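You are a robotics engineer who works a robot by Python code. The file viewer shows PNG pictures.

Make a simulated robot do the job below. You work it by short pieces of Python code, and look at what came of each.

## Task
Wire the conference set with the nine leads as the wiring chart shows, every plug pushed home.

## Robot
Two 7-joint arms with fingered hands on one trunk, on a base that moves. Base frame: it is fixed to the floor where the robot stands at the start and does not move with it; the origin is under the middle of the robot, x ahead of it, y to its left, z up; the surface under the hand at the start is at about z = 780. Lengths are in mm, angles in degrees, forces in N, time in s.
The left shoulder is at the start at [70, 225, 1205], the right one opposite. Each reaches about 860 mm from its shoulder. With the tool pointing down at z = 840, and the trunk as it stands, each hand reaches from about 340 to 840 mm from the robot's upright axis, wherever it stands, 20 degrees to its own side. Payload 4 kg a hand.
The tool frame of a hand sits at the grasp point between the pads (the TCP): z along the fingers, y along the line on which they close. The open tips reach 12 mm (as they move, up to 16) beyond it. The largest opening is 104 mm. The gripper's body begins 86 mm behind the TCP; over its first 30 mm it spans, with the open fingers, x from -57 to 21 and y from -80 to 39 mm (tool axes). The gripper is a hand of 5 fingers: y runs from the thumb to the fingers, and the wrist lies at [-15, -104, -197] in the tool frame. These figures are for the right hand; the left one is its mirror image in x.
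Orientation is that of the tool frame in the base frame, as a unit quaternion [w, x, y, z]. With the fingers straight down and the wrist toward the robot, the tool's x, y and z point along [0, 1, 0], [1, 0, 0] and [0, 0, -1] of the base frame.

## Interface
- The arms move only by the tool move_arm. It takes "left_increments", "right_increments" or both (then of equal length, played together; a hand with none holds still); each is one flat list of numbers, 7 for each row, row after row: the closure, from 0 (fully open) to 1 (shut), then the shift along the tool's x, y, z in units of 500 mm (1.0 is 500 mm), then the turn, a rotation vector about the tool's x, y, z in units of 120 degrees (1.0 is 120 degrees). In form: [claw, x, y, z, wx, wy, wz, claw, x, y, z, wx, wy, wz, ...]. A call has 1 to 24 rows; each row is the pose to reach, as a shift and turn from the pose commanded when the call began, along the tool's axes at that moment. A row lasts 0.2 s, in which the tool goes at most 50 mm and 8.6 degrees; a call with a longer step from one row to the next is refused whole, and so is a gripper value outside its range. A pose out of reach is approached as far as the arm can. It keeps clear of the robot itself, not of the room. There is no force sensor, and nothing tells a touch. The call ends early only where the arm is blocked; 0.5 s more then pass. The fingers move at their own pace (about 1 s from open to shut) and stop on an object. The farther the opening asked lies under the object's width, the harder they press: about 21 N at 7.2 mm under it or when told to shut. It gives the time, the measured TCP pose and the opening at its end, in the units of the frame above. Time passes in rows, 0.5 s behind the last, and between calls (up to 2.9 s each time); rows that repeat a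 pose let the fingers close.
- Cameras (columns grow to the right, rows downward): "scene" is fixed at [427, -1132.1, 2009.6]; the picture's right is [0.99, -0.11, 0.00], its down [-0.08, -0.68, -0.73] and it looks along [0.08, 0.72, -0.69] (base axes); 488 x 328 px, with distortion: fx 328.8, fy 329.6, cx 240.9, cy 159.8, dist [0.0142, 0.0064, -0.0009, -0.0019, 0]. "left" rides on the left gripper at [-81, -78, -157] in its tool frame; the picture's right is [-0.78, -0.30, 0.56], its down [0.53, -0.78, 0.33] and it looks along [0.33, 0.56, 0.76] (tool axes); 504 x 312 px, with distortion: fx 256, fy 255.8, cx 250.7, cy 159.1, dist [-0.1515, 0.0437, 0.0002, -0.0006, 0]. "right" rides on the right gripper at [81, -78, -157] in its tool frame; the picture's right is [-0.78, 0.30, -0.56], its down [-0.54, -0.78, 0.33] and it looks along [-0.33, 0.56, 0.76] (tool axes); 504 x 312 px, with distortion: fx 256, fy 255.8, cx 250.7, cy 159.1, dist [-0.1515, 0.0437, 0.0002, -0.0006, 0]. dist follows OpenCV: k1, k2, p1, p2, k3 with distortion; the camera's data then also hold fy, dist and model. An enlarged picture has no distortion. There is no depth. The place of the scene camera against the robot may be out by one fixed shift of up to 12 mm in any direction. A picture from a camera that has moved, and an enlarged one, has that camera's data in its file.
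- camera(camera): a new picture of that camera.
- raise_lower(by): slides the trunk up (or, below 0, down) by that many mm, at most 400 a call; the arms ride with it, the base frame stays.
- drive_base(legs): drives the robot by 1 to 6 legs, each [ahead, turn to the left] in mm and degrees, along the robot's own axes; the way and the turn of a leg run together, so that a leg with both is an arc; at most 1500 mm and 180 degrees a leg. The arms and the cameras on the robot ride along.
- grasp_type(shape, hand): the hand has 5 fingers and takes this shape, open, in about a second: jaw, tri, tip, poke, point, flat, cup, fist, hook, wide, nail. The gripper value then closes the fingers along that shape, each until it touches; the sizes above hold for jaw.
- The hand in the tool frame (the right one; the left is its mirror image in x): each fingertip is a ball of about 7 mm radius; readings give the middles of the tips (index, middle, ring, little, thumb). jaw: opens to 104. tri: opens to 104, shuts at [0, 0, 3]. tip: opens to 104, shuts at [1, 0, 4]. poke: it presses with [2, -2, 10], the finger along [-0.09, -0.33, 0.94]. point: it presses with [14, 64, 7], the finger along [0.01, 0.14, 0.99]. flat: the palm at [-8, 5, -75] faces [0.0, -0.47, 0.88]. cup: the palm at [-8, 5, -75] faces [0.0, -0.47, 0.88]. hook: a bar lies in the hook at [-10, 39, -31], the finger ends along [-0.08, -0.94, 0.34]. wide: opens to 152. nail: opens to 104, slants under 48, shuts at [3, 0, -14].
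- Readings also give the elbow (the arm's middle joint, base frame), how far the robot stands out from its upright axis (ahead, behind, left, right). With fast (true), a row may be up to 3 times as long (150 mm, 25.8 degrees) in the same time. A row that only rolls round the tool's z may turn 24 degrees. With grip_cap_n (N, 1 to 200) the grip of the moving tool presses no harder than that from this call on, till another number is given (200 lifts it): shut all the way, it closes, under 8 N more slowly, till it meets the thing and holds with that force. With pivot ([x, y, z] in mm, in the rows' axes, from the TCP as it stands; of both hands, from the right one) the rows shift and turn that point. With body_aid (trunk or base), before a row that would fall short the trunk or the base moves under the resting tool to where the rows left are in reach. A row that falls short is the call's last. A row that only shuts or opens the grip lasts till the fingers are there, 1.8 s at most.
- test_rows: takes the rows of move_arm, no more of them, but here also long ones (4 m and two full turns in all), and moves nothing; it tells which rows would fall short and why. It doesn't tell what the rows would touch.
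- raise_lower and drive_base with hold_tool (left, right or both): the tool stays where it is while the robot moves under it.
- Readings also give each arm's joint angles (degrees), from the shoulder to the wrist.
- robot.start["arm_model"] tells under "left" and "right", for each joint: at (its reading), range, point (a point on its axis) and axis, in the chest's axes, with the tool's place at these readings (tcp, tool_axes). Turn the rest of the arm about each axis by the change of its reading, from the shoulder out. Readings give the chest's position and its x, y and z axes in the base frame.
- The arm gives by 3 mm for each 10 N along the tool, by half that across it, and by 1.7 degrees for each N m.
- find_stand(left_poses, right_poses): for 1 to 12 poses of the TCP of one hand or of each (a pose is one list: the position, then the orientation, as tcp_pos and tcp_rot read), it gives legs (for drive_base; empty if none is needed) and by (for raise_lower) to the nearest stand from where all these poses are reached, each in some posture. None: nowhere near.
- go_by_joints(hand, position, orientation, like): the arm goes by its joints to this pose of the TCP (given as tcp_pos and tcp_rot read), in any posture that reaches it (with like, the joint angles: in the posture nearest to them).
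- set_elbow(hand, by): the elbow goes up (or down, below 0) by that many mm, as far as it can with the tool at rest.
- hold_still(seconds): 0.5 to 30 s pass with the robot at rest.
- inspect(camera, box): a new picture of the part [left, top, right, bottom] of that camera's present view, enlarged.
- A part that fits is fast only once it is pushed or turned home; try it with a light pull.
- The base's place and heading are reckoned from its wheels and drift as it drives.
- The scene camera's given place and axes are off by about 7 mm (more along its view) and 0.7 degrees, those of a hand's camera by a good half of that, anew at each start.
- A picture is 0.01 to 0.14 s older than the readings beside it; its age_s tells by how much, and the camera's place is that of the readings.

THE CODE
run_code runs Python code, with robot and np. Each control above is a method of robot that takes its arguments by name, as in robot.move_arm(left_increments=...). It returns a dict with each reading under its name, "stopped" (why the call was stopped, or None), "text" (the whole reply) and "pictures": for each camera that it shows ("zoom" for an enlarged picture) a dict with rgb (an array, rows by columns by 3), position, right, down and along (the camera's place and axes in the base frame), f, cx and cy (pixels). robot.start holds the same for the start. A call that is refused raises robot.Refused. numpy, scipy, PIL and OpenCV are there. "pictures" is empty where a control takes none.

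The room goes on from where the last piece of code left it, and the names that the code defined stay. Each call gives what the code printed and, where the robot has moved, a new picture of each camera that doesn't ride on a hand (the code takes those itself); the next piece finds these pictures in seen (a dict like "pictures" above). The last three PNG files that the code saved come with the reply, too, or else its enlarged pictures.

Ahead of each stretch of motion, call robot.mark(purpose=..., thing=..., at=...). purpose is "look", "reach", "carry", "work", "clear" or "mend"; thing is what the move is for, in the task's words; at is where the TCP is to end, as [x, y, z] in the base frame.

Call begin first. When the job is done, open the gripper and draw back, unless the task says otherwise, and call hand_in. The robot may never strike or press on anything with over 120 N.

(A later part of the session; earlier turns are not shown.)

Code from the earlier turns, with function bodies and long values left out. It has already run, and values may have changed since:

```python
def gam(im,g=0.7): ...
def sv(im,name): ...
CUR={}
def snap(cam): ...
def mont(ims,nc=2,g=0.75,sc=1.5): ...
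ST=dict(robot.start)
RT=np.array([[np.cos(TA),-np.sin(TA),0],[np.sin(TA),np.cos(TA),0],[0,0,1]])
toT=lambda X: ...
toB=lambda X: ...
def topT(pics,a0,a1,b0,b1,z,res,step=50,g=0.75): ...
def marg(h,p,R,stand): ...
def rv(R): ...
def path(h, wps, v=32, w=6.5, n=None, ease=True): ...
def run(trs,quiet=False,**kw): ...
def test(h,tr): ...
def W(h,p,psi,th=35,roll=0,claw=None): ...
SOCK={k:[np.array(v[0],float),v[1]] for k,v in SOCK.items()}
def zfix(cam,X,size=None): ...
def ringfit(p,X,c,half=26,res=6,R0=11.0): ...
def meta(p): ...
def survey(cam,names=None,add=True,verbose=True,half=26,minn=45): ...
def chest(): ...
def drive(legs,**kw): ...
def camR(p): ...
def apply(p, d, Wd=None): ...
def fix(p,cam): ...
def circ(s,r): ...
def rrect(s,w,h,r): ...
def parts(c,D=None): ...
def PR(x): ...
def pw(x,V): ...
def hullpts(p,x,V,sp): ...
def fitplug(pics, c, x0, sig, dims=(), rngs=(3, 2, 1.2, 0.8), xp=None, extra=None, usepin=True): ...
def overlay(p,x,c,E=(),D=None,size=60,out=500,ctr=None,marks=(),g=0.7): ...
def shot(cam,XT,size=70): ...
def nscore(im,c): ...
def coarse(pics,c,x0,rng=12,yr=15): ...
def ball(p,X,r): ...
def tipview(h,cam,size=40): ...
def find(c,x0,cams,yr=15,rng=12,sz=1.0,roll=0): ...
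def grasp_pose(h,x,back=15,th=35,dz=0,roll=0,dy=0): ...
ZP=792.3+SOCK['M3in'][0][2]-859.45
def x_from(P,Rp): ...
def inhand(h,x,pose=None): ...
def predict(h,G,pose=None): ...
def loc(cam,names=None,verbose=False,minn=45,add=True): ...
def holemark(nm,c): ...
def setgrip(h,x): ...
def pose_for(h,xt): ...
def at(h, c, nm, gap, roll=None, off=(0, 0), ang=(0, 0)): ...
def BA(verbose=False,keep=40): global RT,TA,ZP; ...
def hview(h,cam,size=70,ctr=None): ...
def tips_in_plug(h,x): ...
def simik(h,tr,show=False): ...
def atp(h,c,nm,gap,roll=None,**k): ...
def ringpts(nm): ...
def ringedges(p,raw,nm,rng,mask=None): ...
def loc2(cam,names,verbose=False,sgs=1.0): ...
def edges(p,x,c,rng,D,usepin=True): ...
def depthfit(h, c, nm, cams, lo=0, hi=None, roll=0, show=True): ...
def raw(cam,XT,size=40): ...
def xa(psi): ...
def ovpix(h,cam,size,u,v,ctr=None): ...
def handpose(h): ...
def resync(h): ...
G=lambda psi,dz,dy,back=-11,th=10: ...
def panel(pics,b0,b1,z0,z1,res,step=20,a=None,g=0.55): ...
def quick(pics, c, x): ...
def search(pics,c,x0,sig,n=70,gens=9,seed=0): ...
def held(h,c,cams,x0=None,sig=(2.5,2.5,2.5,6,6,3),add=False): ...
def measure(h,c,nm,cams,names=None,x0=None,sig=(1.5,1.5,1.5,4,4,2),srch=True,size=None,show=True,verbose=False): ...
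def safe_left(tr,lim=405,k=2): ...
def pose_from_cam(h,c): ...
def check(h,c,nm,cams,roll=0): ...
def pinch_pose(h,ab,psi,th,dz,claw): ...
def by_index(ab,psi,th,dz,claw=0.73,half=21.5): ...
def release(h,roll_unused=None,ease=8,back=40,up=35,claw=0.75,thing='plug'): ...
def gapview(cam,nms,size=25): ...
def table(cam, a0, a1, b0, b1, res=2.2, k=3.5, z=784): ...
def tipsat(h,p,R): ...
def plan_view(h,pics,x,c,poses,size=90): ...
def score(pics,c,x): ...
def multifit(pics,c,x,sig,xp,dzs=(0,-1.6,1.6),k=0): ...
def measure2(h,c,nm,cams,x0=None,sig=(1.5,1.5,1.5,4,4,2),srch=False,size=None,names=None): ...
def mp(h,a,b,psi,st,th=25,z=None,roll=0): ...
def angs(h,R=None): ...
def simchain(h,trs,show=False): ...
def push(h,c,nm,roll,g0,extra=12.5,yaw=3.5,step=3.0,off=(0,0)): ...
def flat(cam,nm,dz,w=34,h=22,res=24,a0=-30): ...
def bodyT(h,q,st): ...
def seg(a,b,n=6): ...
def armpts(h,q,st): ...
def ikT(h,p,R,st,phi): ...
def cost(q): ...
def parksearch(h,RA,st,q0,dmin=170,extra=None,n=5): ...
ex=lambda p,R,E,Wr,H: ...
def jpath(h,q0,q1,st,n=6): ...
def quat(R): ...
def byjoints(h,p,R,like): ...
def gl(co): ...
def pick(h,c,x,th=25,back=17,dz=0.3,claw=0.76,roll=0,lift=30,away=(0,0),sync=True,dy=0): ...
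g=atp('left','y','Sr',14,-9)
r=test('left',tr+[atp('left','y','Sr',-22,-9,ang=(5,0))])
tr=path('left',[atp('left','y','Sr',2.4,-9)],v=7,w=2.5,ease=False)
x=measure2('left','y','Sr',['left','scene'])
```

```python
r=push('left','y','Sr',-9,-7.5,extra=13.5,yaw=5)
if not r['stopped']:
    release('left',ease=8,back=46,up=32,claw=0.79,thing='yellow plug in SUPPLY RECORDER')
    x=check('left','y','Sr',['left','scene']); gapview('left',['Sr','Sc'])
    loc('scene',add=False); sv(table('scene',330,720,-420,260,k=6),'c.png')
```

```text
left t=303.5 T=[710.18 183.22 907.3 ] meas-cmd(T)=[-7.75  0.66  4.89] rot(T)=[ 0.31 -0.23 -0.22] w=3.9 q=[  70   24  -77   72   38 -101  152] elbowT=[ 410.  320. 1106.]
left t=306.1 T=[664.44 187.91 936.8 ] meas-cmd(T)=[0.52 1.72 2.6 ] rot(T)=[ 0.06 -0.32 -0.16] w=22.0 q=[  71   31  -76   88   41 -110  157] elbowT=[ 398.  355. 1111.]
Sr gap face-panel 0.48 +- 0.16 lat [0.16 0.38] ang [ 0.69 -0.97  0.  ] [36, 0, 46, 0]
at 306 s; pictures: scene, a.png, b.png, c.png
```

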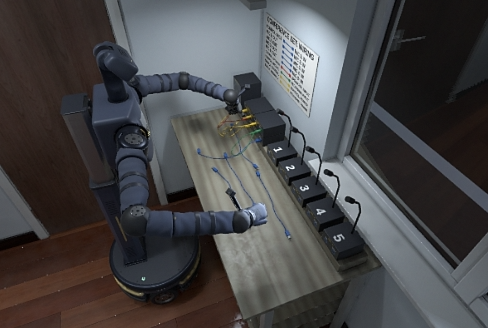

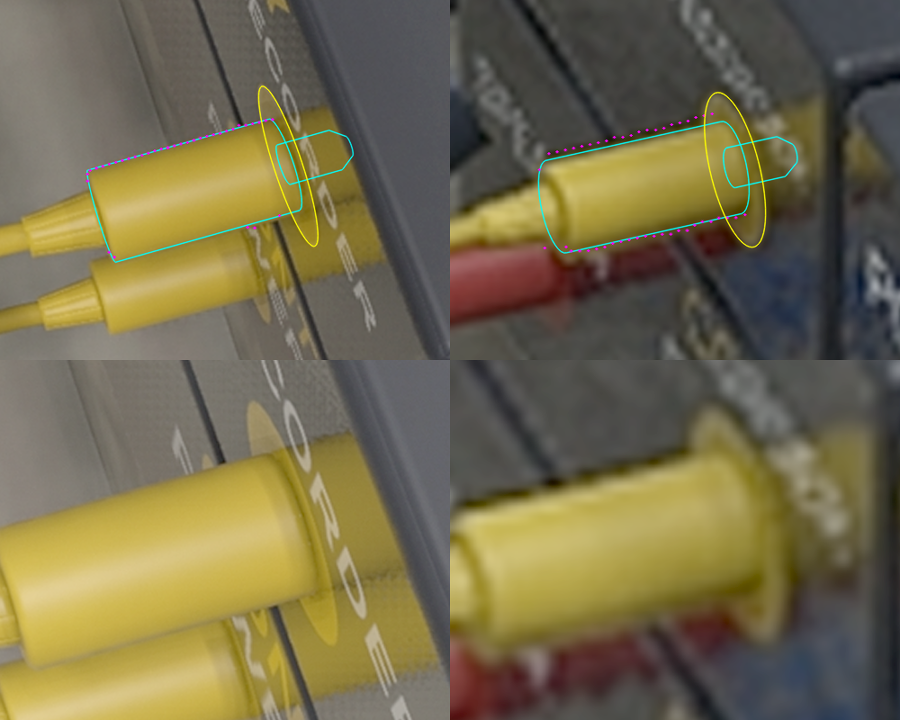

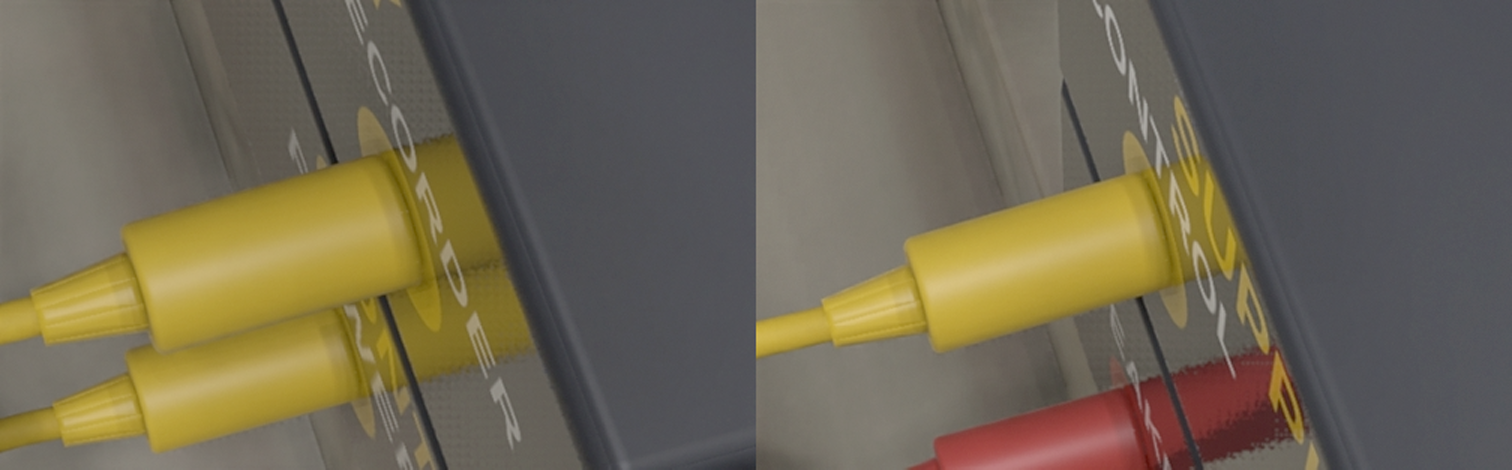

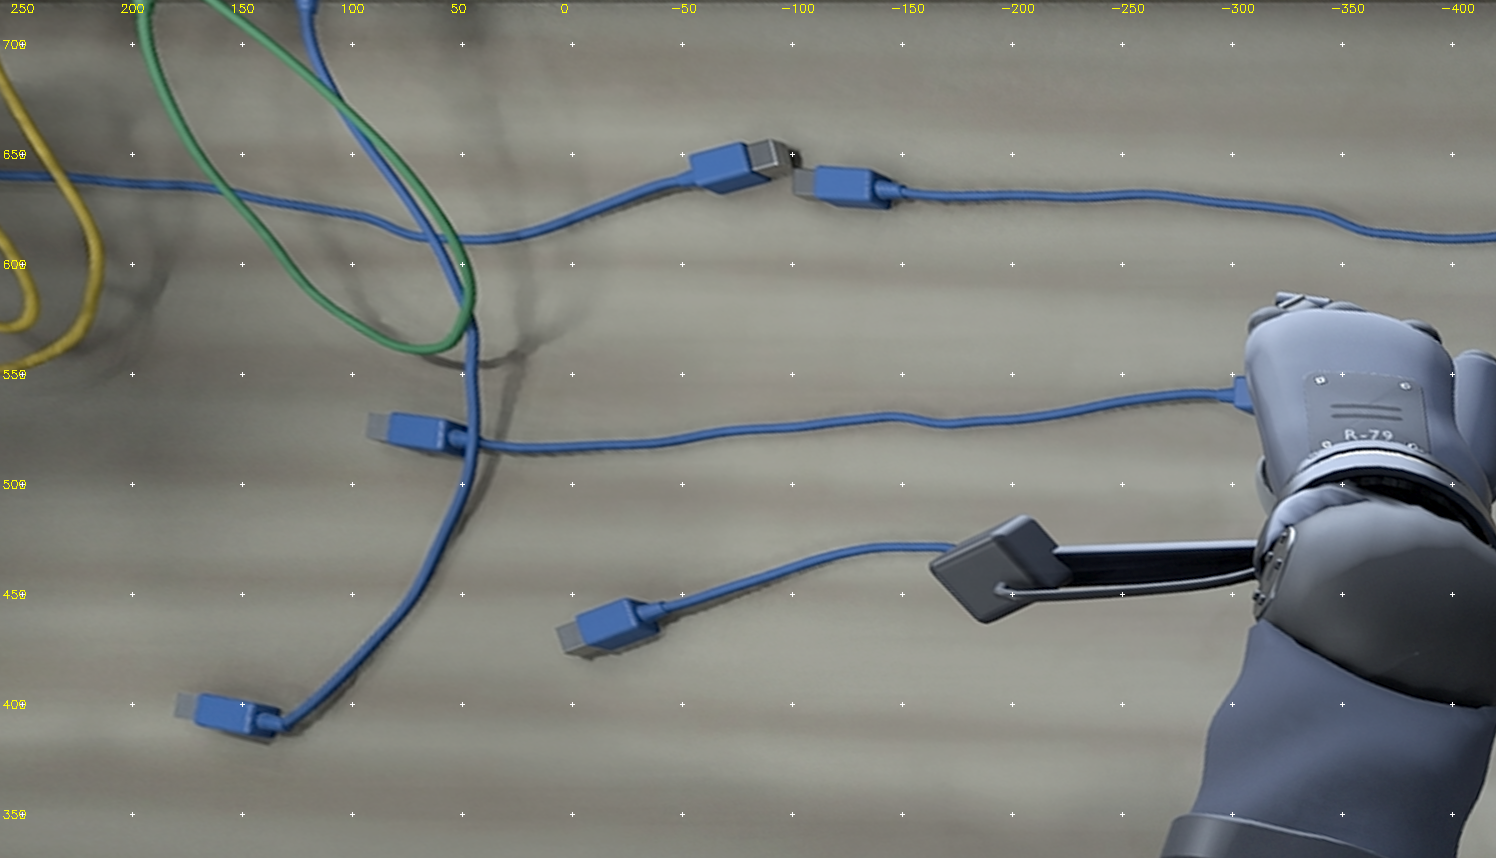

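```python
def ms(h,b,st,th=25): 
    s=1 if h=='left' else -1
    m=[mp(h,a,b,ps,st,z=854.4,th=th) for a,ps in((672,0),(714,4.5*s))]; return None if None in m else min(m)
for a0 in(27,50):
  for b0 in(-440,-480):
    print('base',a0,b0)
    print('  L M4out',[(hd,ms('left',-548,(a0,b0,hd,1205))) for hd in(-12,-16,-20,-25,-30)])
    print('  L M3out',[(hd,ms('left',-408,(a0,b0,hd,1205))) for hd in(2,-4,-10)],'L B1R',[(hd,mp('left',643,-68,-78,(a0,b0,hd,1205))) for hd in(10,-4,-10)])
    print('  R pick -140',[(hd,mp('right',630,-140,90,(a0,b0,hd,1205))) for hd in(6,12,18,24)],'R M5in/M4in',[(hd,ms('right',-632,(a0,b0,hd,1205)),ms('right',-492,(a0,b0,hd,1205))) for hd in(6,12,18)])
p=fix(snap('scene'),'scene'); im=topT([p],-1100,900,-1300,700,0,0.45,step=200); sv(im,'a.png')
```

```text
base 27 -440
  L M4out [(-12, None), (-16, None), (-20, None), (-25, 4), (-30, None)]
  L M3out [(2, None), (-4, 12), (-10, 8)] L B1R [(10, 32), (-4, 40), (-10, 42)]
  R pick -140 [(6, None), (12, 9), (18, 20), (24, 29)] R M5in/M4in [(6, 13, 11), (12, 11, 7), (18, 10, 5)]
base 27 -480
  L M4out [(-12, None), (-16, 8), (-20, 5), (-25, 2), (-30, None)]
  L M3out [(2, 8), (-4, 12), (-10, 9)] L B1R [(10, 28), (-4, 36), (-10, 38)]
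  R pick -140 [(6, None), (12, None), (18, 9), (24, 21)] R M5in/M4in [(6, 12, 11), (12, 9, 7), (18, 8, 4)]
base 50 -440
  L M4out [(-12, None), (-16, None), (-20, 3), (-25, None), (-30, None)]
  L M3out [(2, 4), (-4, 8), (-10, 4)] L B1R [(10, 36), (-4, 43), (-10, 45)]
  R pick -140 [(6, None), (12, 11), (18, 21), (24, 30)] R M5in/M4in [(6, 11, 7), (12, 9, 4), (18, 7, None)]
base 50 -480
  L M4out [(-12, 7), (-16, 4), (-20, 2), (-25, None), (-30, None)]
  L M3out [(2, 12), (-4, 8), (-10, 5)] L B1R [(10, 32), (-4, 40), (-10, 42)]
  R pick -140 [(6, None), (12, None), (18, 12), (24, 22)] R M5in/M4in [(6, 9, 7), (12, 7, 4), (18, 5, None)]
at 306 s; pictures: a.png
```

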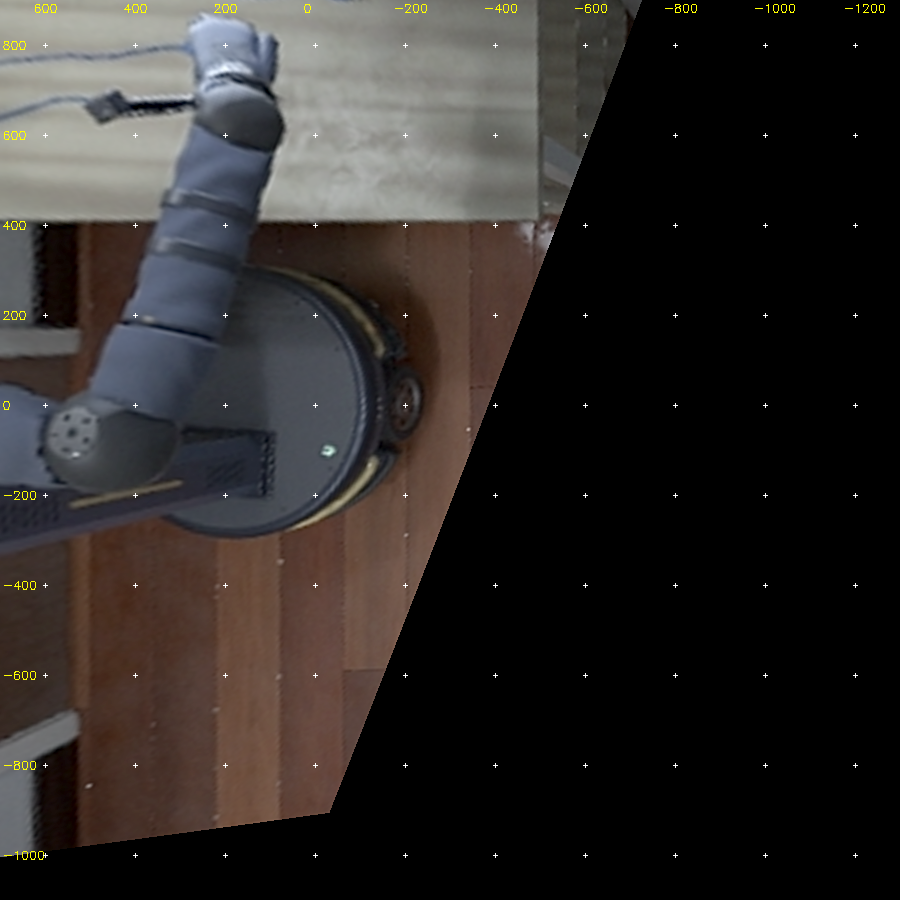

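```python
for zc_ in(1130,1205,1280):
  for a0,b0 in((27,-480),(27,-510),(5,-510)):
    print(zc_,a0,b0,'L M4out',[(hd,ms('left',-548,(a0,b0,hd,zc_))) for hd in(-8,-12,-16,-20)],'R pick -160',[(hd,mp('right',630,-160,90,(a0,b0,hd,zc_))) for hd in(12,18,24)],'R M4in',[(hd,ms('right',-492,(a0,b0,hd,zc_))) for hd in(6,12,18)])
```

```text
1130 27 -480 L M4out [(-8, None), (-12, 7), (-16, 3), (-20, None)] R pick -160 [(12, 10), (18, 20), (24, 30)] R M4in [(6, 8), (12, 4), (18, None)]
1130 27 -510 L M4out [(-8, 8), (-12, 5), (-16, 2), (-20, None)] R pick -160 [(12, None), (18, 13), (24, 23)] R M4in [(6, 8), (12, 4), (18, None)]
1130 5 -510 L M4out [(-8, None), (-12, 9), (-16, 6), (-20, 3)] R pick -160 [(12, None), (18, 10), (24, 22)] R M4in [(6, None), (12, 8), (18, 4)]
1205 27 -480 L M4out [(-8, None), (-12, None), (-16, 8), (-20, 5)] R pick -160 [(12, 2), (18, 15), (24, 25)] R M4in [(6, 11), (12, 7), (18, 4)]
1205 27 -510 L M4out [(-8, None), (-12, 9), (-16, 6), (-20, 4)] R pick -160 [(12, None), (18, 5), (24, 18)] R M4in [(6, None), (12, 8), (18, 4)]
1205 5 -510 L M4out [(-8, None), (-12, None), (-16, 9), (-20, 7)] R pick -160 [(12, None), (18, None), (24, 15)] R M4in [(6, None), (12, 4), (18, 7)]
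1280 27 -480 L M4out [(-8, None), (-12, None), (-16, None), (-20, None)] R pick -160 [(12, None), (18, None), (24, 14)] R M4in [(6, None), (12, 9), (18, 12)]
1280 27 -510 L M4out [(-8, None), (-12, None), (-16, None), (-20, 12)] R pick -160 [(12, None), (18, None), (24, None)] R M4in [(6, None), (12, None), (18, 13)]
1280 5 -510 L M4out [(-8, None), (-12, None), (-16, None), (-20, None)] R pick -160 [(12, None), (18, None), (24, None)] R M4in [(6, None), (12, None), (18, None)]
at 306 s; pictures: none, as the robot has not moved
```

```python
tr=path('left',[W('left',[630,150,965],-15,26,-8,.76),W('left',[575,55,965],-62,27,0,.76)]); o=simik('left',tr)
robot.mark(purpose='reach',thing='blue lead for MIC 4 OUT, first plug',at=[float(v) for v in toB([615,-500,775])])
safe_left(tr,k=1)
r=drive([[0,-86.5]])
snap('left'); snap('right'); sv(gam(np.hstack([CUR['left']['rgb'],CUR['right']['rgb']]),0.7),'a.png',) 
sv(topT([fix(CUR['left'],'left'),fix(CUR['right'],'right'),fix(snap('scene'),'scene')],-1100,900,-1900,300,0,0.45,step=200),'b.png')
```

```text
left q min [  73.   32.  -93.   90.   34. -108.  127.] max [ 80.  40. -79. 120.  46. -81. 158.] elbow b max 402 z min 1123 end [  80.   40.  -93.  120.   34.  -81.  127.  383.  402. 1159.]
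left q min [  73.   32.  -93.   90.   34. -108.  127.] max [ 80.  40. -79. 120.  46. -81. 158.] elbow b max 402 z min 1123 end [  80.   40.  -93.  120.   34.  -81.  127.  383.  402. 1159.]
left t=309.0 T=[574.83  55.77 966.5 ] meas-cmd(T)=[-0.17  0.77  1.5 ] rot(T)=[ 0.19 -0.09  0.02] w=23.8 q=[ 74  40 -84 120  32 -85 122] elbowT=[ 376.  404. 1132.]
None [30.4, 9.7, -76.5] [592.0, 270.0, 487.0, 663.0]
left t=313.4 T=[ 111.71 -542.18  966.5 ] meas-cmd(T)=[0. 0. 0.] rot(T)=[0. 0. 0.] w=23.8 q=[ 74  40 -85 120  32 -84 122] elbowT=[ 447. -328. 1134.]
right t=313.4 T=[-437.84 -440.77  979.2 ] meas-cmd(T)=[0. 0. 0.] rot(T)=[0. 0. 0.] w=23.5 q=[ 73  94 -87  90 138 -52 -25] elbowT=[-528.  -60. 1210.]
at 313 s; pictures: scene, a.png, b.png
```

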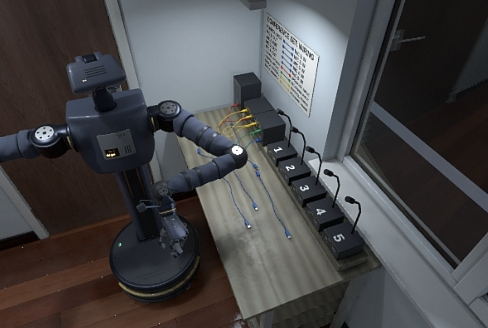

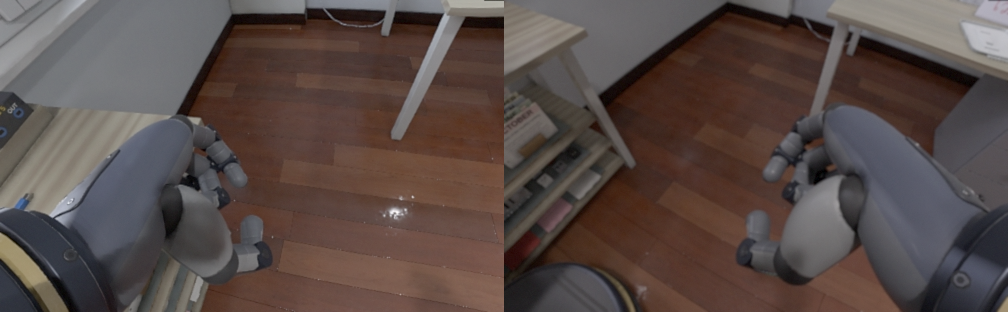

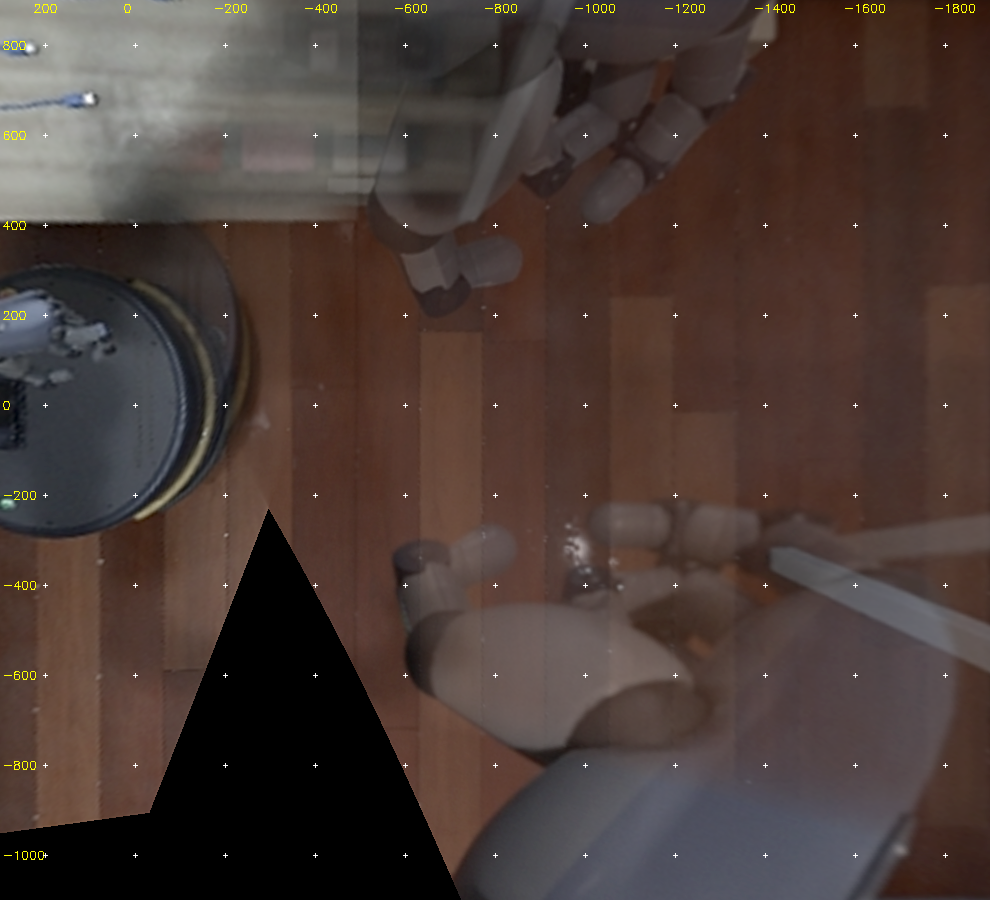

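```python
r=drive([[500,0],[0,76.5]])
ims,o=survey('left',verbose=True,add=False); ims2,o2=survey('right',verbose=True,add=False)
print({k:np.round(v[0],1) for k,v in SOCK.items() if k[0]=='M'})
sv(gam(np.hstack([CUR['left']['rgb'],CUR['right']['rgb']]),0.7),'a.png'); sv(mont(ims+ims2,6,1,1),'b.png')
```

```text
None [137.9, -471.8, 0.9] [592.0, 270.0, 486.0, 663.0]
left t=319.7 T=[ 568.16 -531.62  967.4 ] meas-cmd(T)=[0. 0. 0.] rot(T)=[0. 0. 0.] w=23.8 q=[ 74  40 -85 120  32 -84 122] elbowT=[ 435. -156. 1132.]
right t=319.7 T=[  349.36 -1043.63   978.6 ] meas-cmd(T)=[0. 0. 0.] rot(T)=[0. 0. 0.] w=23.5 q=[ 73  94 -87  90 138 -52 -25] elbowT=[  -39. -1051.  1208.]
left M1in [717.96 -57.96 847.27] R 10.73 n 68 rms 0.15
left M1out [ 717.91 -115.64  847.24] R 10.72 n 66 rms 0.15
left M2in [ 717.96 -201.43  847.05] R 10.88 n 75 rms 0.20
left M2out [ 717.91 -259.15  846.28] R 11.28 n 56 rms 0.15
left M4in [ 717.96 -489.13  846.25] R 10.87 n 69 rms 0.19
left M4out [ 717.9  -546.82  846.26] R 10.89 n 69 rms 0.20
left M5in [ 717.94 -633.25  845.99] R 10.87 n 71 rms 0.18
left M5out [ 717.96 -691.07  845.87] R 10.89 n 65 rms 0.17
right M3in [ 717.94 -341.93  849.94] R 10.72 n 69 rms 0.17
right M3out [ 717.97 -398.4   849.81] R 10.77 n 72 rms 0.20
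right M4in [ 717.96 -483.23  849.74] R 10.71 n 70 rms 0.16
right M4out [ 717.9  -539.4   849.49] R 10.96 n 70 rms 0.17
right M5in [ 717.94 -624.64  849.6 ] R 10.75 n 76 rms 0.20
right M5out [ 717.96 -681.5   849.63] R 10.88 n 72 rms 0.16
{'M1in': array([718. , -73.6, 854.4]), 'M1out': array([ 717.9, -129.7,  854.4]), 'M2in': array([ 718. , -213.5,  854.4]), 'M2out': array([ 717.9, -269.5,  854.4]), 'M3in': array([ 717.9, -353.4,  854.4]), 'M3out': array([ 718. , -409.3,  854.4]), 'M4in': array([ 718. , -493.2,  854.4]), 'M4out': array([ 717.9, -549.1,  854.4]), 'M5in': array([ 717.9, -633.1,  854.4]), 'M5out': array([ 718. , -689.1,  854.4])}
at 320 s; pictures: scene, a.png, b.png
```

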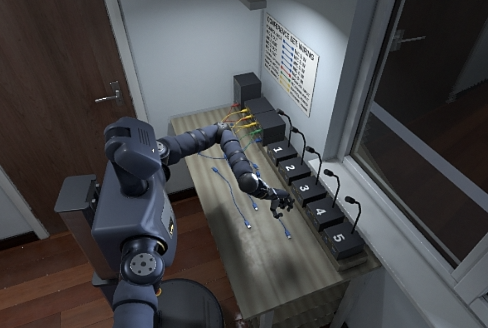

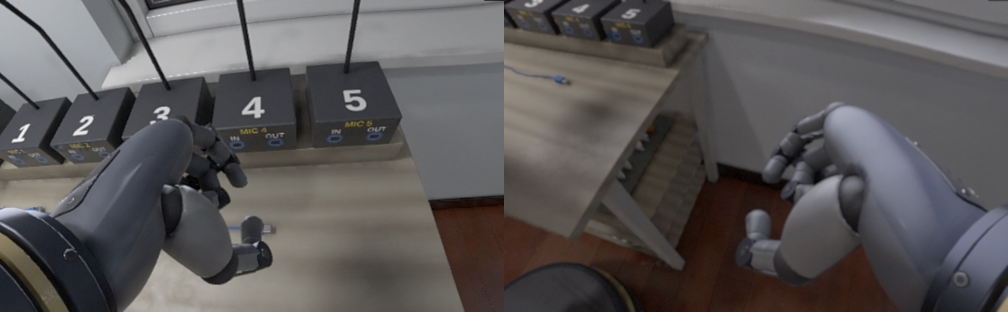

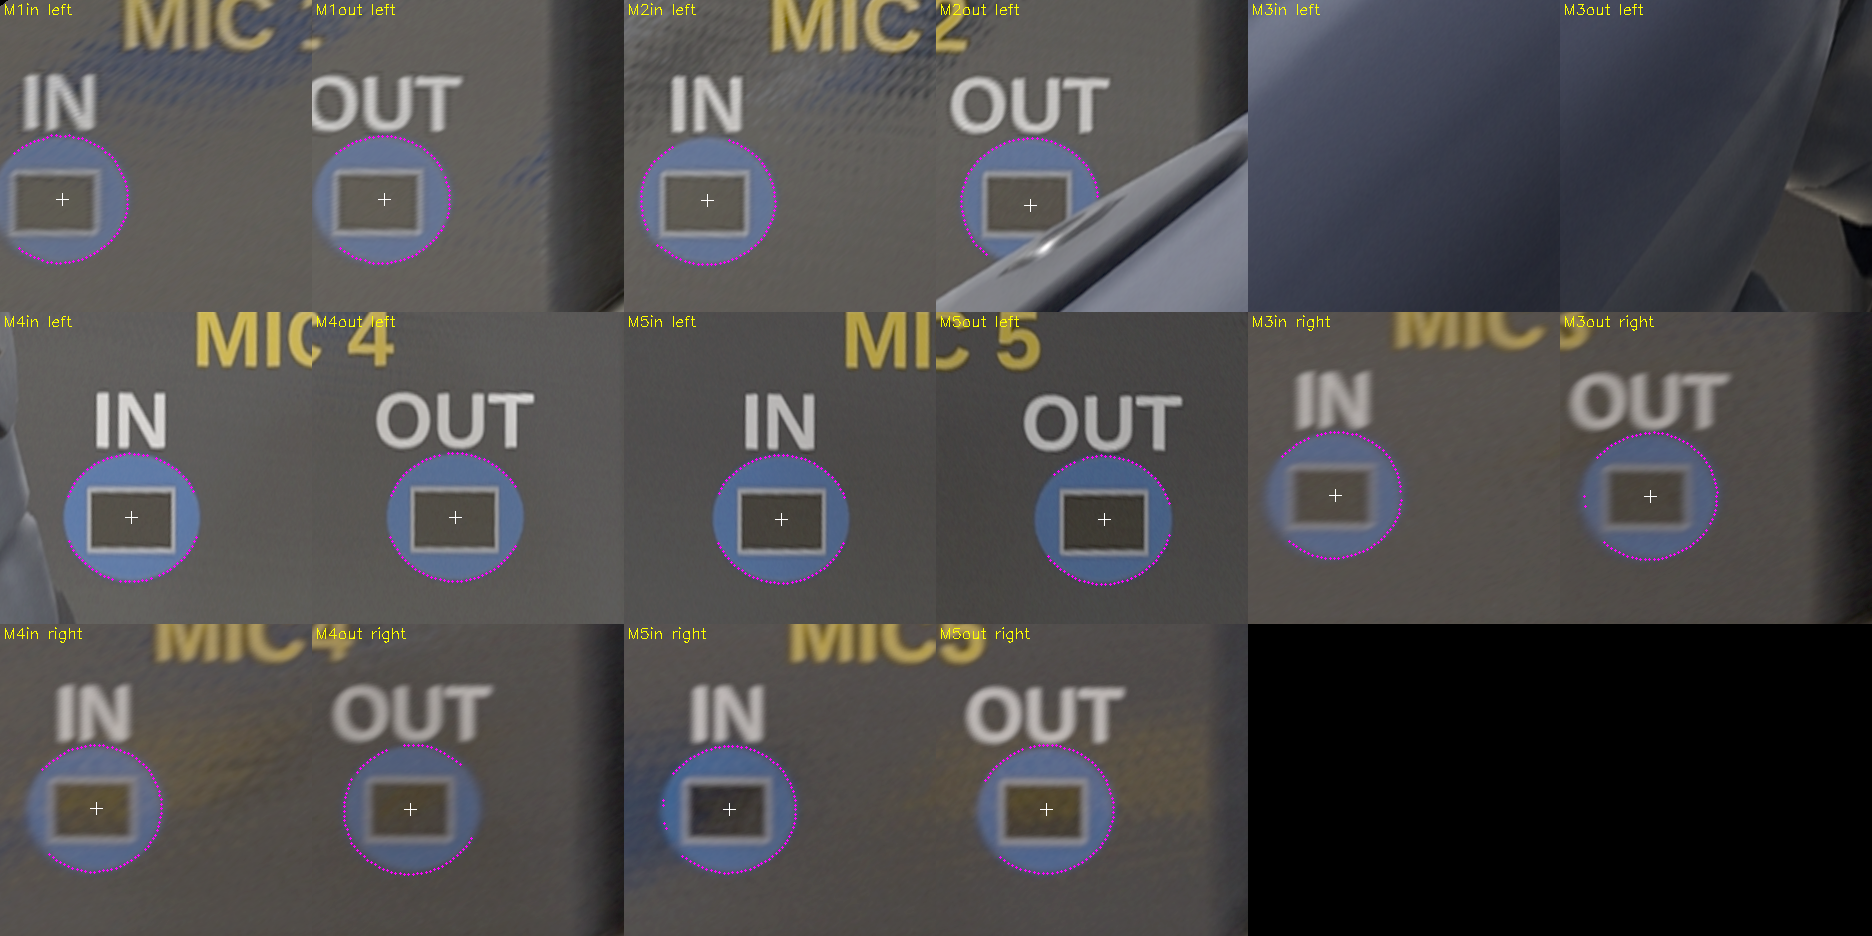

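```python
survey('left',['M2in','M4in','M4out','M5in','M5out'],verbose=False); survey('right',verbose=False); BA()
def stand(): 
    c=toT(ST['chest position']); return (c[0],c[1],np.degrees(np.arctan2(*toT(ST['chest axes'][0])[1::-1])),c[2])
for cam in['left','right','scene']: loc(cam,add=False,verbose=True)
print(np.round(stand(),1),SOCK['M4out'][0])
xB,ims=find('b',[615,-520,ZP,-92],['left','scene','right'],yr=10,rng=10); sv(mont(ims,3,1,1),'a.png')
print('L M4out',ms('left',SOCK['M4out'][0][1]+SOCK['M4out'][0][0]*0,(stand()[0]-(SOCK['M4out'][0][0]-718),)+stand()[1:]))
```

```text
chi2 435.3 TA 13.99 stands [-5.85  1.31  0.01 -5.69  0.94 -0.25 -5.86  1.54 -0.13 -5.7   1.32 -0.06 -5.17  2.45 -0.22 -5.93  1.75 -0.12] Cmics [712.54  46.49 854.47] len 559.4 worst rms 0.68
left [-0.36 -1.81 -6.72 -0.08 -0.06 -0.12] +- [0.28 0.31 0.64 0.04 0.03 0.04]
right [-1.76  3.75  3.99 -0.21 -0.31 -0.31] +- [0.38 0.37 0.66 0.04 0.04 0.05]
scene [ 1.49  9.74 -3.98  0.2  -0.17  0.48] +- [3.19 2.63 1.67 0.08 0.12 0.11]
left loc on ['M1in', 'M1out', 'M2in', 'M4in', 'M4out', 'M5in', 'M5out'] [-0.36  0.14  0.48 -0.02  0.11  0.02] res px 0.69
right loc on ['M3in', 'M3out', 'M4in', 'M4out', 'M5in', 'M5out'] [ 0.64 -0.01 -0.19  0.04  0.   -0.04] res px 0.52
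scene loc on ['Sp', 'Csp', 'Cpw', 'Crec', 'Cmics', 'Sc', 'Sr', 'Rpw', 'Rin', 'M1in', 'M1out', 'M2in', 'M2out', 'M3in', 'M3out', 'M4in', 'M4out', 'M5in', 'M5out'] [ 0.04  0.09 -0.19  0.01 -0.01  0.  ] res px 0.73
[  22.2 -493.2  -13.1 1205.7] [ 712.55 -545.91  854.42]
plug [ 621.78 -514.87  787.16  -76.32    0.78    0.02] +- [0.38 0.83 0.51 1.65 1.41 1.9 ] [0, 1, 7, 6, 8, 6]
L M4out 7
at 320 s; pictures: a.png
```

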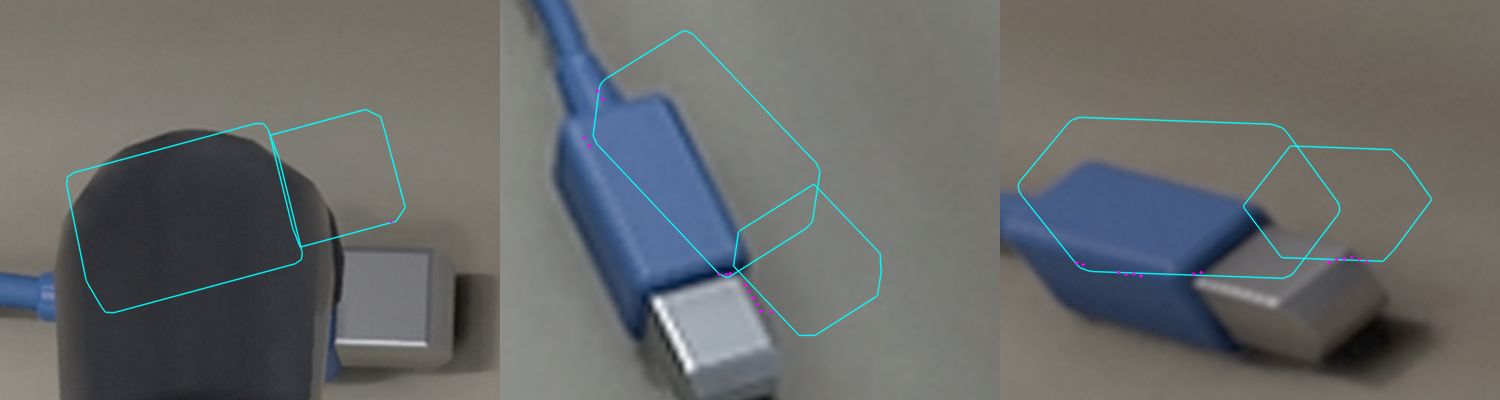

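```python
xB,ims=find('b',[609,-519,ZP,-92],['scene','right'],yr=10,rng=8)
pg,Rg=grasp_pose('left',xB,17.5,27)
robot.mark(purpose='reach',thing='blue lead for MIC 4 OUT, first plug',at=[float(v) for v in pg])
tr=path('left',[(pg+toB([-8,-4,75]),Rg,.76),(pg+[0,0,26],Rg,.76)]); o=simik('left',tr)
run({'left':tr})
for cam in['left','right','scene']: loc(cam,add=False)
xB,ims=find('b',xB[:4],['left','scene','right'],yr=5,rng=3); sv(mont(ims,3,1,1),'a.png')
```

```text
plug [ 607.69 -521.    787.27  -94.08    0.94    0.51] +- [0.17 0.28 0.22 0.36 0.37 1.05] [64, 36, 68, 32]
left q min [ 61.  41. -94.  97.  24. -81. 101.] max [ 73.  46. -86. 120.  31. -39. 121.] elbow b max -121 z min 1083 end [  61.   44.  -94.   97.   24.  -39.  102.  404. -131. 1083.]
left t=322.3 T=[ 609.38 -508.87  799.5 ] meas-cmd(T)=[ 1.   -0.33 -0.49] rot(T)=[-0.01 -0.01  0.11] w=23.8 q=[ 61  44 -93  97  24 -40 102] elbowT=[ 403. -129. 1081.]
plug [ 607.77 -521.02  787.41  -92.96    0.92   -0.8 ] +- [0.07 0.07 0.11 0.28 0.37 0.9 ] [43, 34, 65, 34, 69, 25]
at 322 s; pictures: scene, a.png
```

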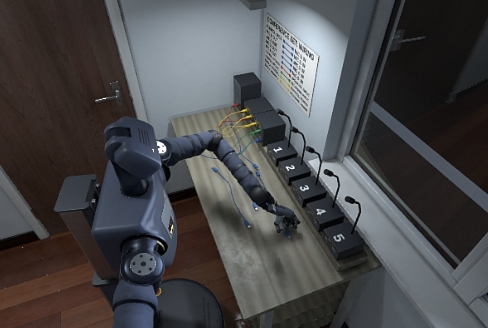

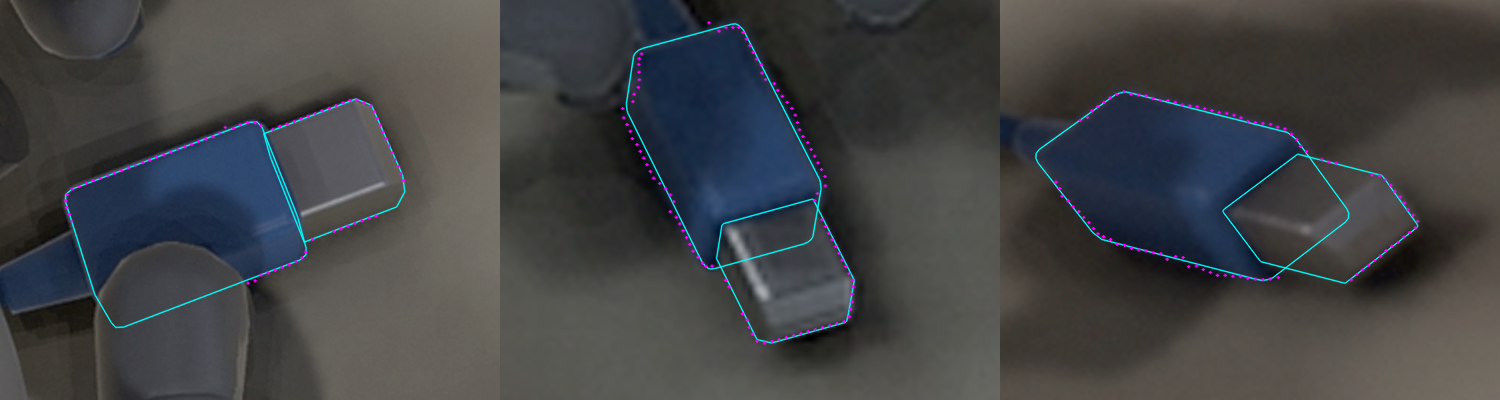

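```python
xB[4:]=0
pick('left','b',xB,th=26,back=17.5,dz=0.3,lift=32,away=(0,-10))
x,ims=held('left','b',['left','right','scene']); sv(mont(ims,3,1,1),'a.png'); x[4]*=.6; x[5]*=.6; setgrip('left',x)
g=atp('left','b','M4out',13,0); print(angs('left',g[1]))
tr=path('left',[W('left',[608,-590,838],-72,26,0),W('left',[635,-580,846],-35,26,0),W('left',[660,-552,843],-8,26,0),g]); o=simik('left',tr,True)
r=test('left',tr+[atp('left','b','M4out',-26,0,ang=(4.5,0))])
```

```text
left q min [ 58.  42. -93.  94.  20. -41. 103.] max [ 59.  43. -93.  97.  22. -39. 104.] elbow b max -135 z min 1067 end [  58.   42.  -93.   94.   20.  -39.  104.  401. -139. 1067.]
left t=324.3 T=[ 609.18 -507.99  774.7 ] meas-cmd(T)=[0.96 0.31 0.49] rot(T)=[-0.06 -0.27 -0.3 ] w=12.2 q=[ 57  42 -92  94  20 -39 103] elbowT=[ 402. -136. 1065.]
[-3.2, 11.7, -14.0] [-2.2, -15.1, -15.7]
left t=325.6 T=[ 609.41 -517.43  806.8 ] meas-cmd(T)=[1.19 0.88 0.59] rot(T)=[-0.15 -0.33 -0.28] w=8.5 q=[ 62  42 -93  98  24 -43 103] elbowT=[ 407. -137. 1083.]
plug [ 605.09 -530.73  819.64  -99.11    1.82   -2.11] +- [0.07 0.06 0.12 0.28 0.37 1.04] [51, 42, 45, 32, 48, 36] moved [-2.67  0.29  0.73 -6.15  1.82 -2.11]
tips in plug [-17.33  12.3    1.94 -16.37 -12.68   2.37]
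[ 6.2 25.   1.4]
[ 608. -530.  811.] [ 61  40 -92  98  23 -47 105] [ 411. -148. 1078.] [ 504. -428.  982.]
[ 606. -552.  820.] [ 61  36 -90  99  21 -55 110] [ 418. -169. 1071.] [ 495. -459.  991.]
[ 605. -576.  830.] [ 61  31 -89  98  20 -63 115] [ 425. -197. 1064.] [ 485. -496. 1001.]
[ 607. -589.  837.] [ 61  27 -87  97  19 -71 120] [ 429. -220. 1058.] [ 479. -522. 1008.]
[ 611. -590.  840.] [ 60  25 -86  95  18 -76 124] [ 430. -234. 1054.] [ 476. -538. 1010.]
[ 615. -590.  842.] [ 60  22 -85  94  17 -81 128] [ 430. -247. 1050.] [ 476. -552. 1012.]
[ 620. -589.  843.] [ 60  20 -84  92  17 -86 131] [ 430. -260. 1047.] [ 477. -565. 1014.]
[ 624. -587.  845.] [ 59  18 -83  89  17 -90 135] [ 429. -274. 1045.] [ 480. -579. 1015.]
[ 629. -584.  846.] [ 59  15 -82  86  17 -94 138] [ 429. -287. 1042.] [ 484. -591. 1016.]
[ 633. -581.  846.] [ 59  13 -81  83  17 -98 141] [ 427. -301. 1041.] [ 490. -604. 1017.]
[ 638. -577.  846.] [  59   11  -80   79   17 -101  144] [ 426. -314. 1039.] [ 499. -615. 1017.]
[ 644. -571.  845.] [  59    9  -79   75   17 -103  147] [ 424. -325. 1039.] [ 509. -623. 1016.]
[ 650. -564.  845.] [  59    7  -78   71   18 -105  150] [ 424. -336. 1041.] [ 521. -630. 1015.]
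[ 655. -556.  844.] [  60    5  -77   66   19 -107  153] [ 424. -347. 1044.] [ 535. -636. 1014.]
[ 661. -551.  843.] [  61    2  -77   60   21 -108  156] [ 424. -362. 1050.] [ 550. -643. 1014.]
[ 667. -548.  842.] [  63   -1  -77   53   23 -108  159] [ 422. -381. 1058.] [ 567. -653. 1013.]
[ 671. -545.  842.] [  64   -4  -77   45   25 -108  160] [ 420. -399. 1066.] [ 581. -660. 1012.]
[ 673. -545.  841.] [  65   -6  -77   41   26 -108  161] [ 418. -410. 1071.] [ 588. -663. 1011.]
left q min [  59.   -6.  -92.   41.   17. -108.  105.] max [ 65.  40. -77.  99.  26. -47. 161.] elbow b max -148 z min 1039 end [  65.   -6.  -77.   41.   26. -108.  161.  418. -410. 1071.]
left hand would fall short: row 19 (row 19: the arm is stretched; short by 14.0 mm and 2.0 degrees; the last pose is in reach with the trunk moved by -50.0 mm; with body_aid the robot looks for a place from which the rows are in reach)
left fingertips at the last pose, as now bent (base frame): [[817.0, -348.0, 856.0], [796.0, -374.0, 892.0], [781.0, -385.0, 890.0], [769.0, -390.0, 890.0], [826.0, -372.0, 857.0]]
at 326 s; pictures: scene, a.png
```

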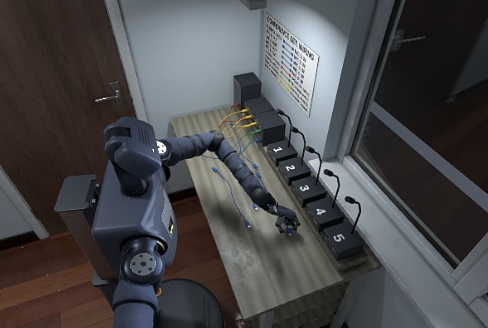

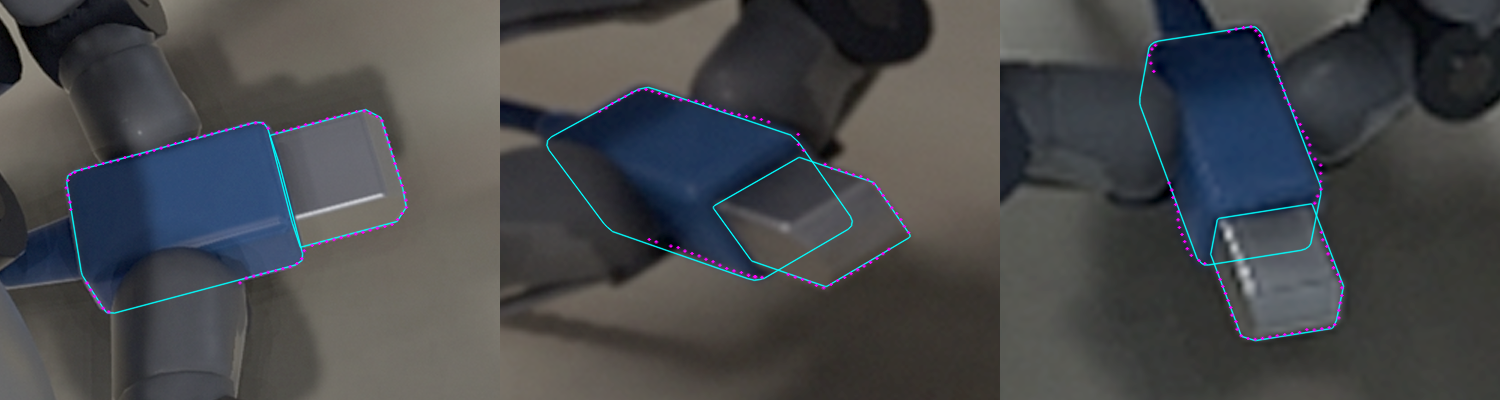

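```python
def mpose(h,pose,st): return marg(h,toT(pose[0]),RT.T@pose[1],st)
s0=stand()
for fw in(0,20,35,50):
    for dh in(0,-4):
        for dz in(0,-40):
            st=(s0[0]+fw*np.cos(np.radians(s0[2])),s0[1]+fw*np.sin(np.radians(s0[2])),s0[2]+dh,s0[3]+dz)
            print(fw,dh,dz,[mpose('left',p_,st) for p_ in(g,atp('left','b','M4out',-8,0),atp('left','b','M4out',-26,0,ang=(3,0)))])
```

```text
0 0 0 [8, 12, None]
0 0 -40 [5, 9, 4]
0 -4 0 [5, 9, 9]
0 -4 -40 [None, 6, 9]
20 0 0 [4, 8, 10]
20 0 -40 [None, 5, 8]
20 -4 0 [None, 5, 7]
20 -4 -40 [None, None, 4]
35 0 0 [None, 5, 8]
35 0 -40 [None, 2, 4]
35 -4 0 [None, 2, 4]
35 -4 -40 [None, None, None]
50 0 0 [None, 2, 4]
50 0 -40 [None, None, 2]
50 -4 0 [None, None, None]
50 -4 -40 [None, None, None]
at 326 s; pictures: none, as the robot has not moved
```

```python
robot.mark(purpose='carry',thing='blue lead plug to MIC 4 OUT',at=[float(v) for v in atp('left','b','M4out',2,0)[0]])
def turn(d,fw=0):
    drive([[fw,d]]); survey('left',verbose=False); survey('right',verbose=False); BA(); print('stand',np.round(stand(),1))
turn(-4)
g=atp('left','b','M4out',12,0)
tr=path('left',[W('left',[612,-590,838],-66,26,0),W('left',[638,-578,846],-34,26,0),W('left',[660,-552,843],-7,26,0),g]); o=simik('left',tr)
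r=test('left',tr+[atp('left','b','M4out',-26,0,ang=(3.5,0))])
if 'every row' in r['text']:
    run({'left':tr})
    x=measure2('left','b','M4out',['left','scene','right'],srch=True,sig=(2,2,2,5,4,2))
```

```text
None [139.8, -471.0, -3.1] [631.0, 270.0, 502.0, 661.0]
left t=326.7 T=[ 605.85 -556.53  806.4 ] meas-cmd(T)=[0. 0. 0.] rot(T)=[0. 0. 0.] w=8.5 q=[ 62  42 -93  98  24 -43 103] elbowT=[ 433. -164. 1082.]
right t=326.7 T=[  314.57 -1063.56   978.1 ] meas-cmd(T)=[0. 0. 0.] rot(T)=[0. 0. 0.] w=23.5 q=[ 73  94 -87  90 138 -52 -25] elbowT=[  -78. -1043.  1210.]
chi2 545.6 TA 13.95 stands [-5.39  2.3  -0.02 -5.25  1.97 -0.28 -5.42  2.58 -0.17 -5.25  2.37 -0.09 -4.75  3.48 -0.26 -5.48  2.83 -0.15  0.82  1.3  -0.05] Cmics [713.14  47.37 854.62] len 559.3 worst rms 0.71
left [-0.41 -1.74 -6.76 -0.08 -0.05 -0.12] +- [0.28 0.31 0.63 0.04 0.03 0.04]
right [-1.73  3.71  3.91 -0.21 -0.32 -0.31] +- [0.38 0.37 0.66 0.04 0.03 0.05]
scene [ 1.12  9.34 -3.12  0.2  -0.14  0.5 ] +- [3.23 2.58 1.62 0.08 0.12 0.11]
stand [  22.8 -491.   -17.  1205.7]
left q min [  58.    1.  -92.   48.   17. -111.  105.] max [ 64.  42. -77. 100.  28. -46. 164.] elbow b max -168 z min 1038 end [  64.    1.  -77.   48.   28. -111.  164.  437. -397. 1065.]
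every row is in reach
left fingertips at the last pose, as now bent (base frame): [[818.0, -349.0, 855.0], [796.0, -375.0, 892.0], [780.0, -384.0, 890.0], [768.0, -391.0, 890.0], [826.0, -373.0, 856.0]]
left t=331.2 T=[ 675.2 -545.9  843.3] meas-cmd(T)=[ 0.45 -2.29  1.82] rot(T)=[ 0.06 -0.08  0.04] w=7.8 q=[  60    0  -68   48   18 -112  160] elbowT=[ 428. -401. 1052.]
starts [(143, np.float64(855.3)), (144, np.float64(855.2)), (145, np.float64(855.4))]
all: plug [ 687.38 -546.26  855.36    3.3     1.55    0.68] +- [0.06 0.11 0.19] tip [-12.4   -0.46   1.09] edges [51, 42, 0, 34, 43, 7] rings [5, 7, 4] moved [-0.37 -1.23  0.73  3.3   1.55  0.68]
  tips in plug [-13.45  11.67   2.95 -14.37 -13.41   3.06]
at 331 s; pictures: scene, a.png
```

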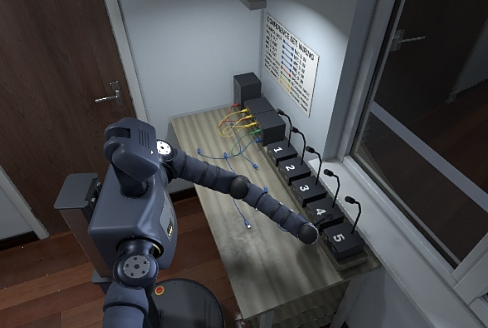

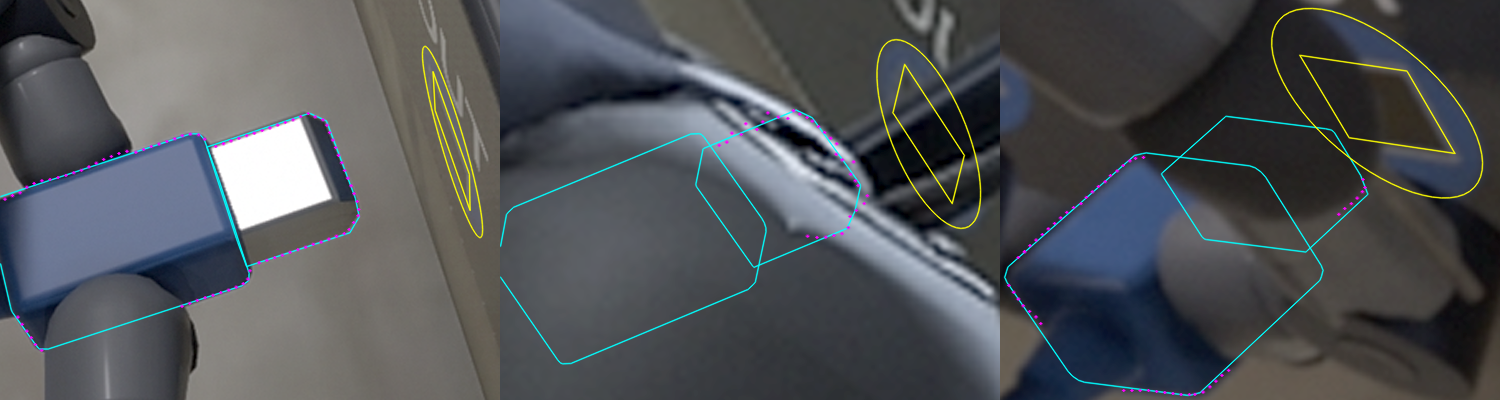

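```python
x=measure2('left','b','M4out',['left','right'],x0=x,sig=(1.5,1.5,1.5,3,3,2))
x[5]*=.7; x[4]*=.8; setgrip('left',x)
tr=path('left',[atp('left','b','M4out',2.4,0)],v=6,w=2.5,ease=False); run({'left':tr})
x=measure2('left','b','M4out',['left','right'])
```

```text
starts [(120, np.float64(855.3)), (120, np.float64(855.3)), (119, np.float64(855.3))]
all: plug [ 687.29 -546.33  855.29    3.36    1.14    1.19] +- [0.06 0.12 0.22] tip [-12.49  -0.52   0.92] edges [50, 42, 44, 1] rings [5, 4] moved [-0.09 -0.07 -0.07  0.06 -0.41  0.51]
  tips in plug [-13.36  11.78   2.82 -14.31 -13.3    3.15]
left t=332.2 T=[ 685.79 -543.9   840.7 ] meas-cmd(T)=[ 1.03 -2.13 -0.28] rot(T)=[0.04 0.09 0.22] w=7.8 q=[  61    1  -68   49   18 -110  156] elbowT=[ 431. -395. 1052.]
starts [(122, np.float64(854.5)), (122, np.float64(854.5)), (122, np.float64(854.5))]
all: plug [ 697.81 -544.93  854.49    0.06    0.65    0.17] +- [0.06 0.13 0.26] tip [-1.95  0.11  0.  ] edges [51, 42, 39, 9] rings [3, 3] moved [ 0.45  0.1  -0.15  0.06  0.65  0.17]
  tips in plug [-13.11  11.84   0.98 -14.01 -13.24   1.24]
at 332 s; pictures: scene, a.png
```

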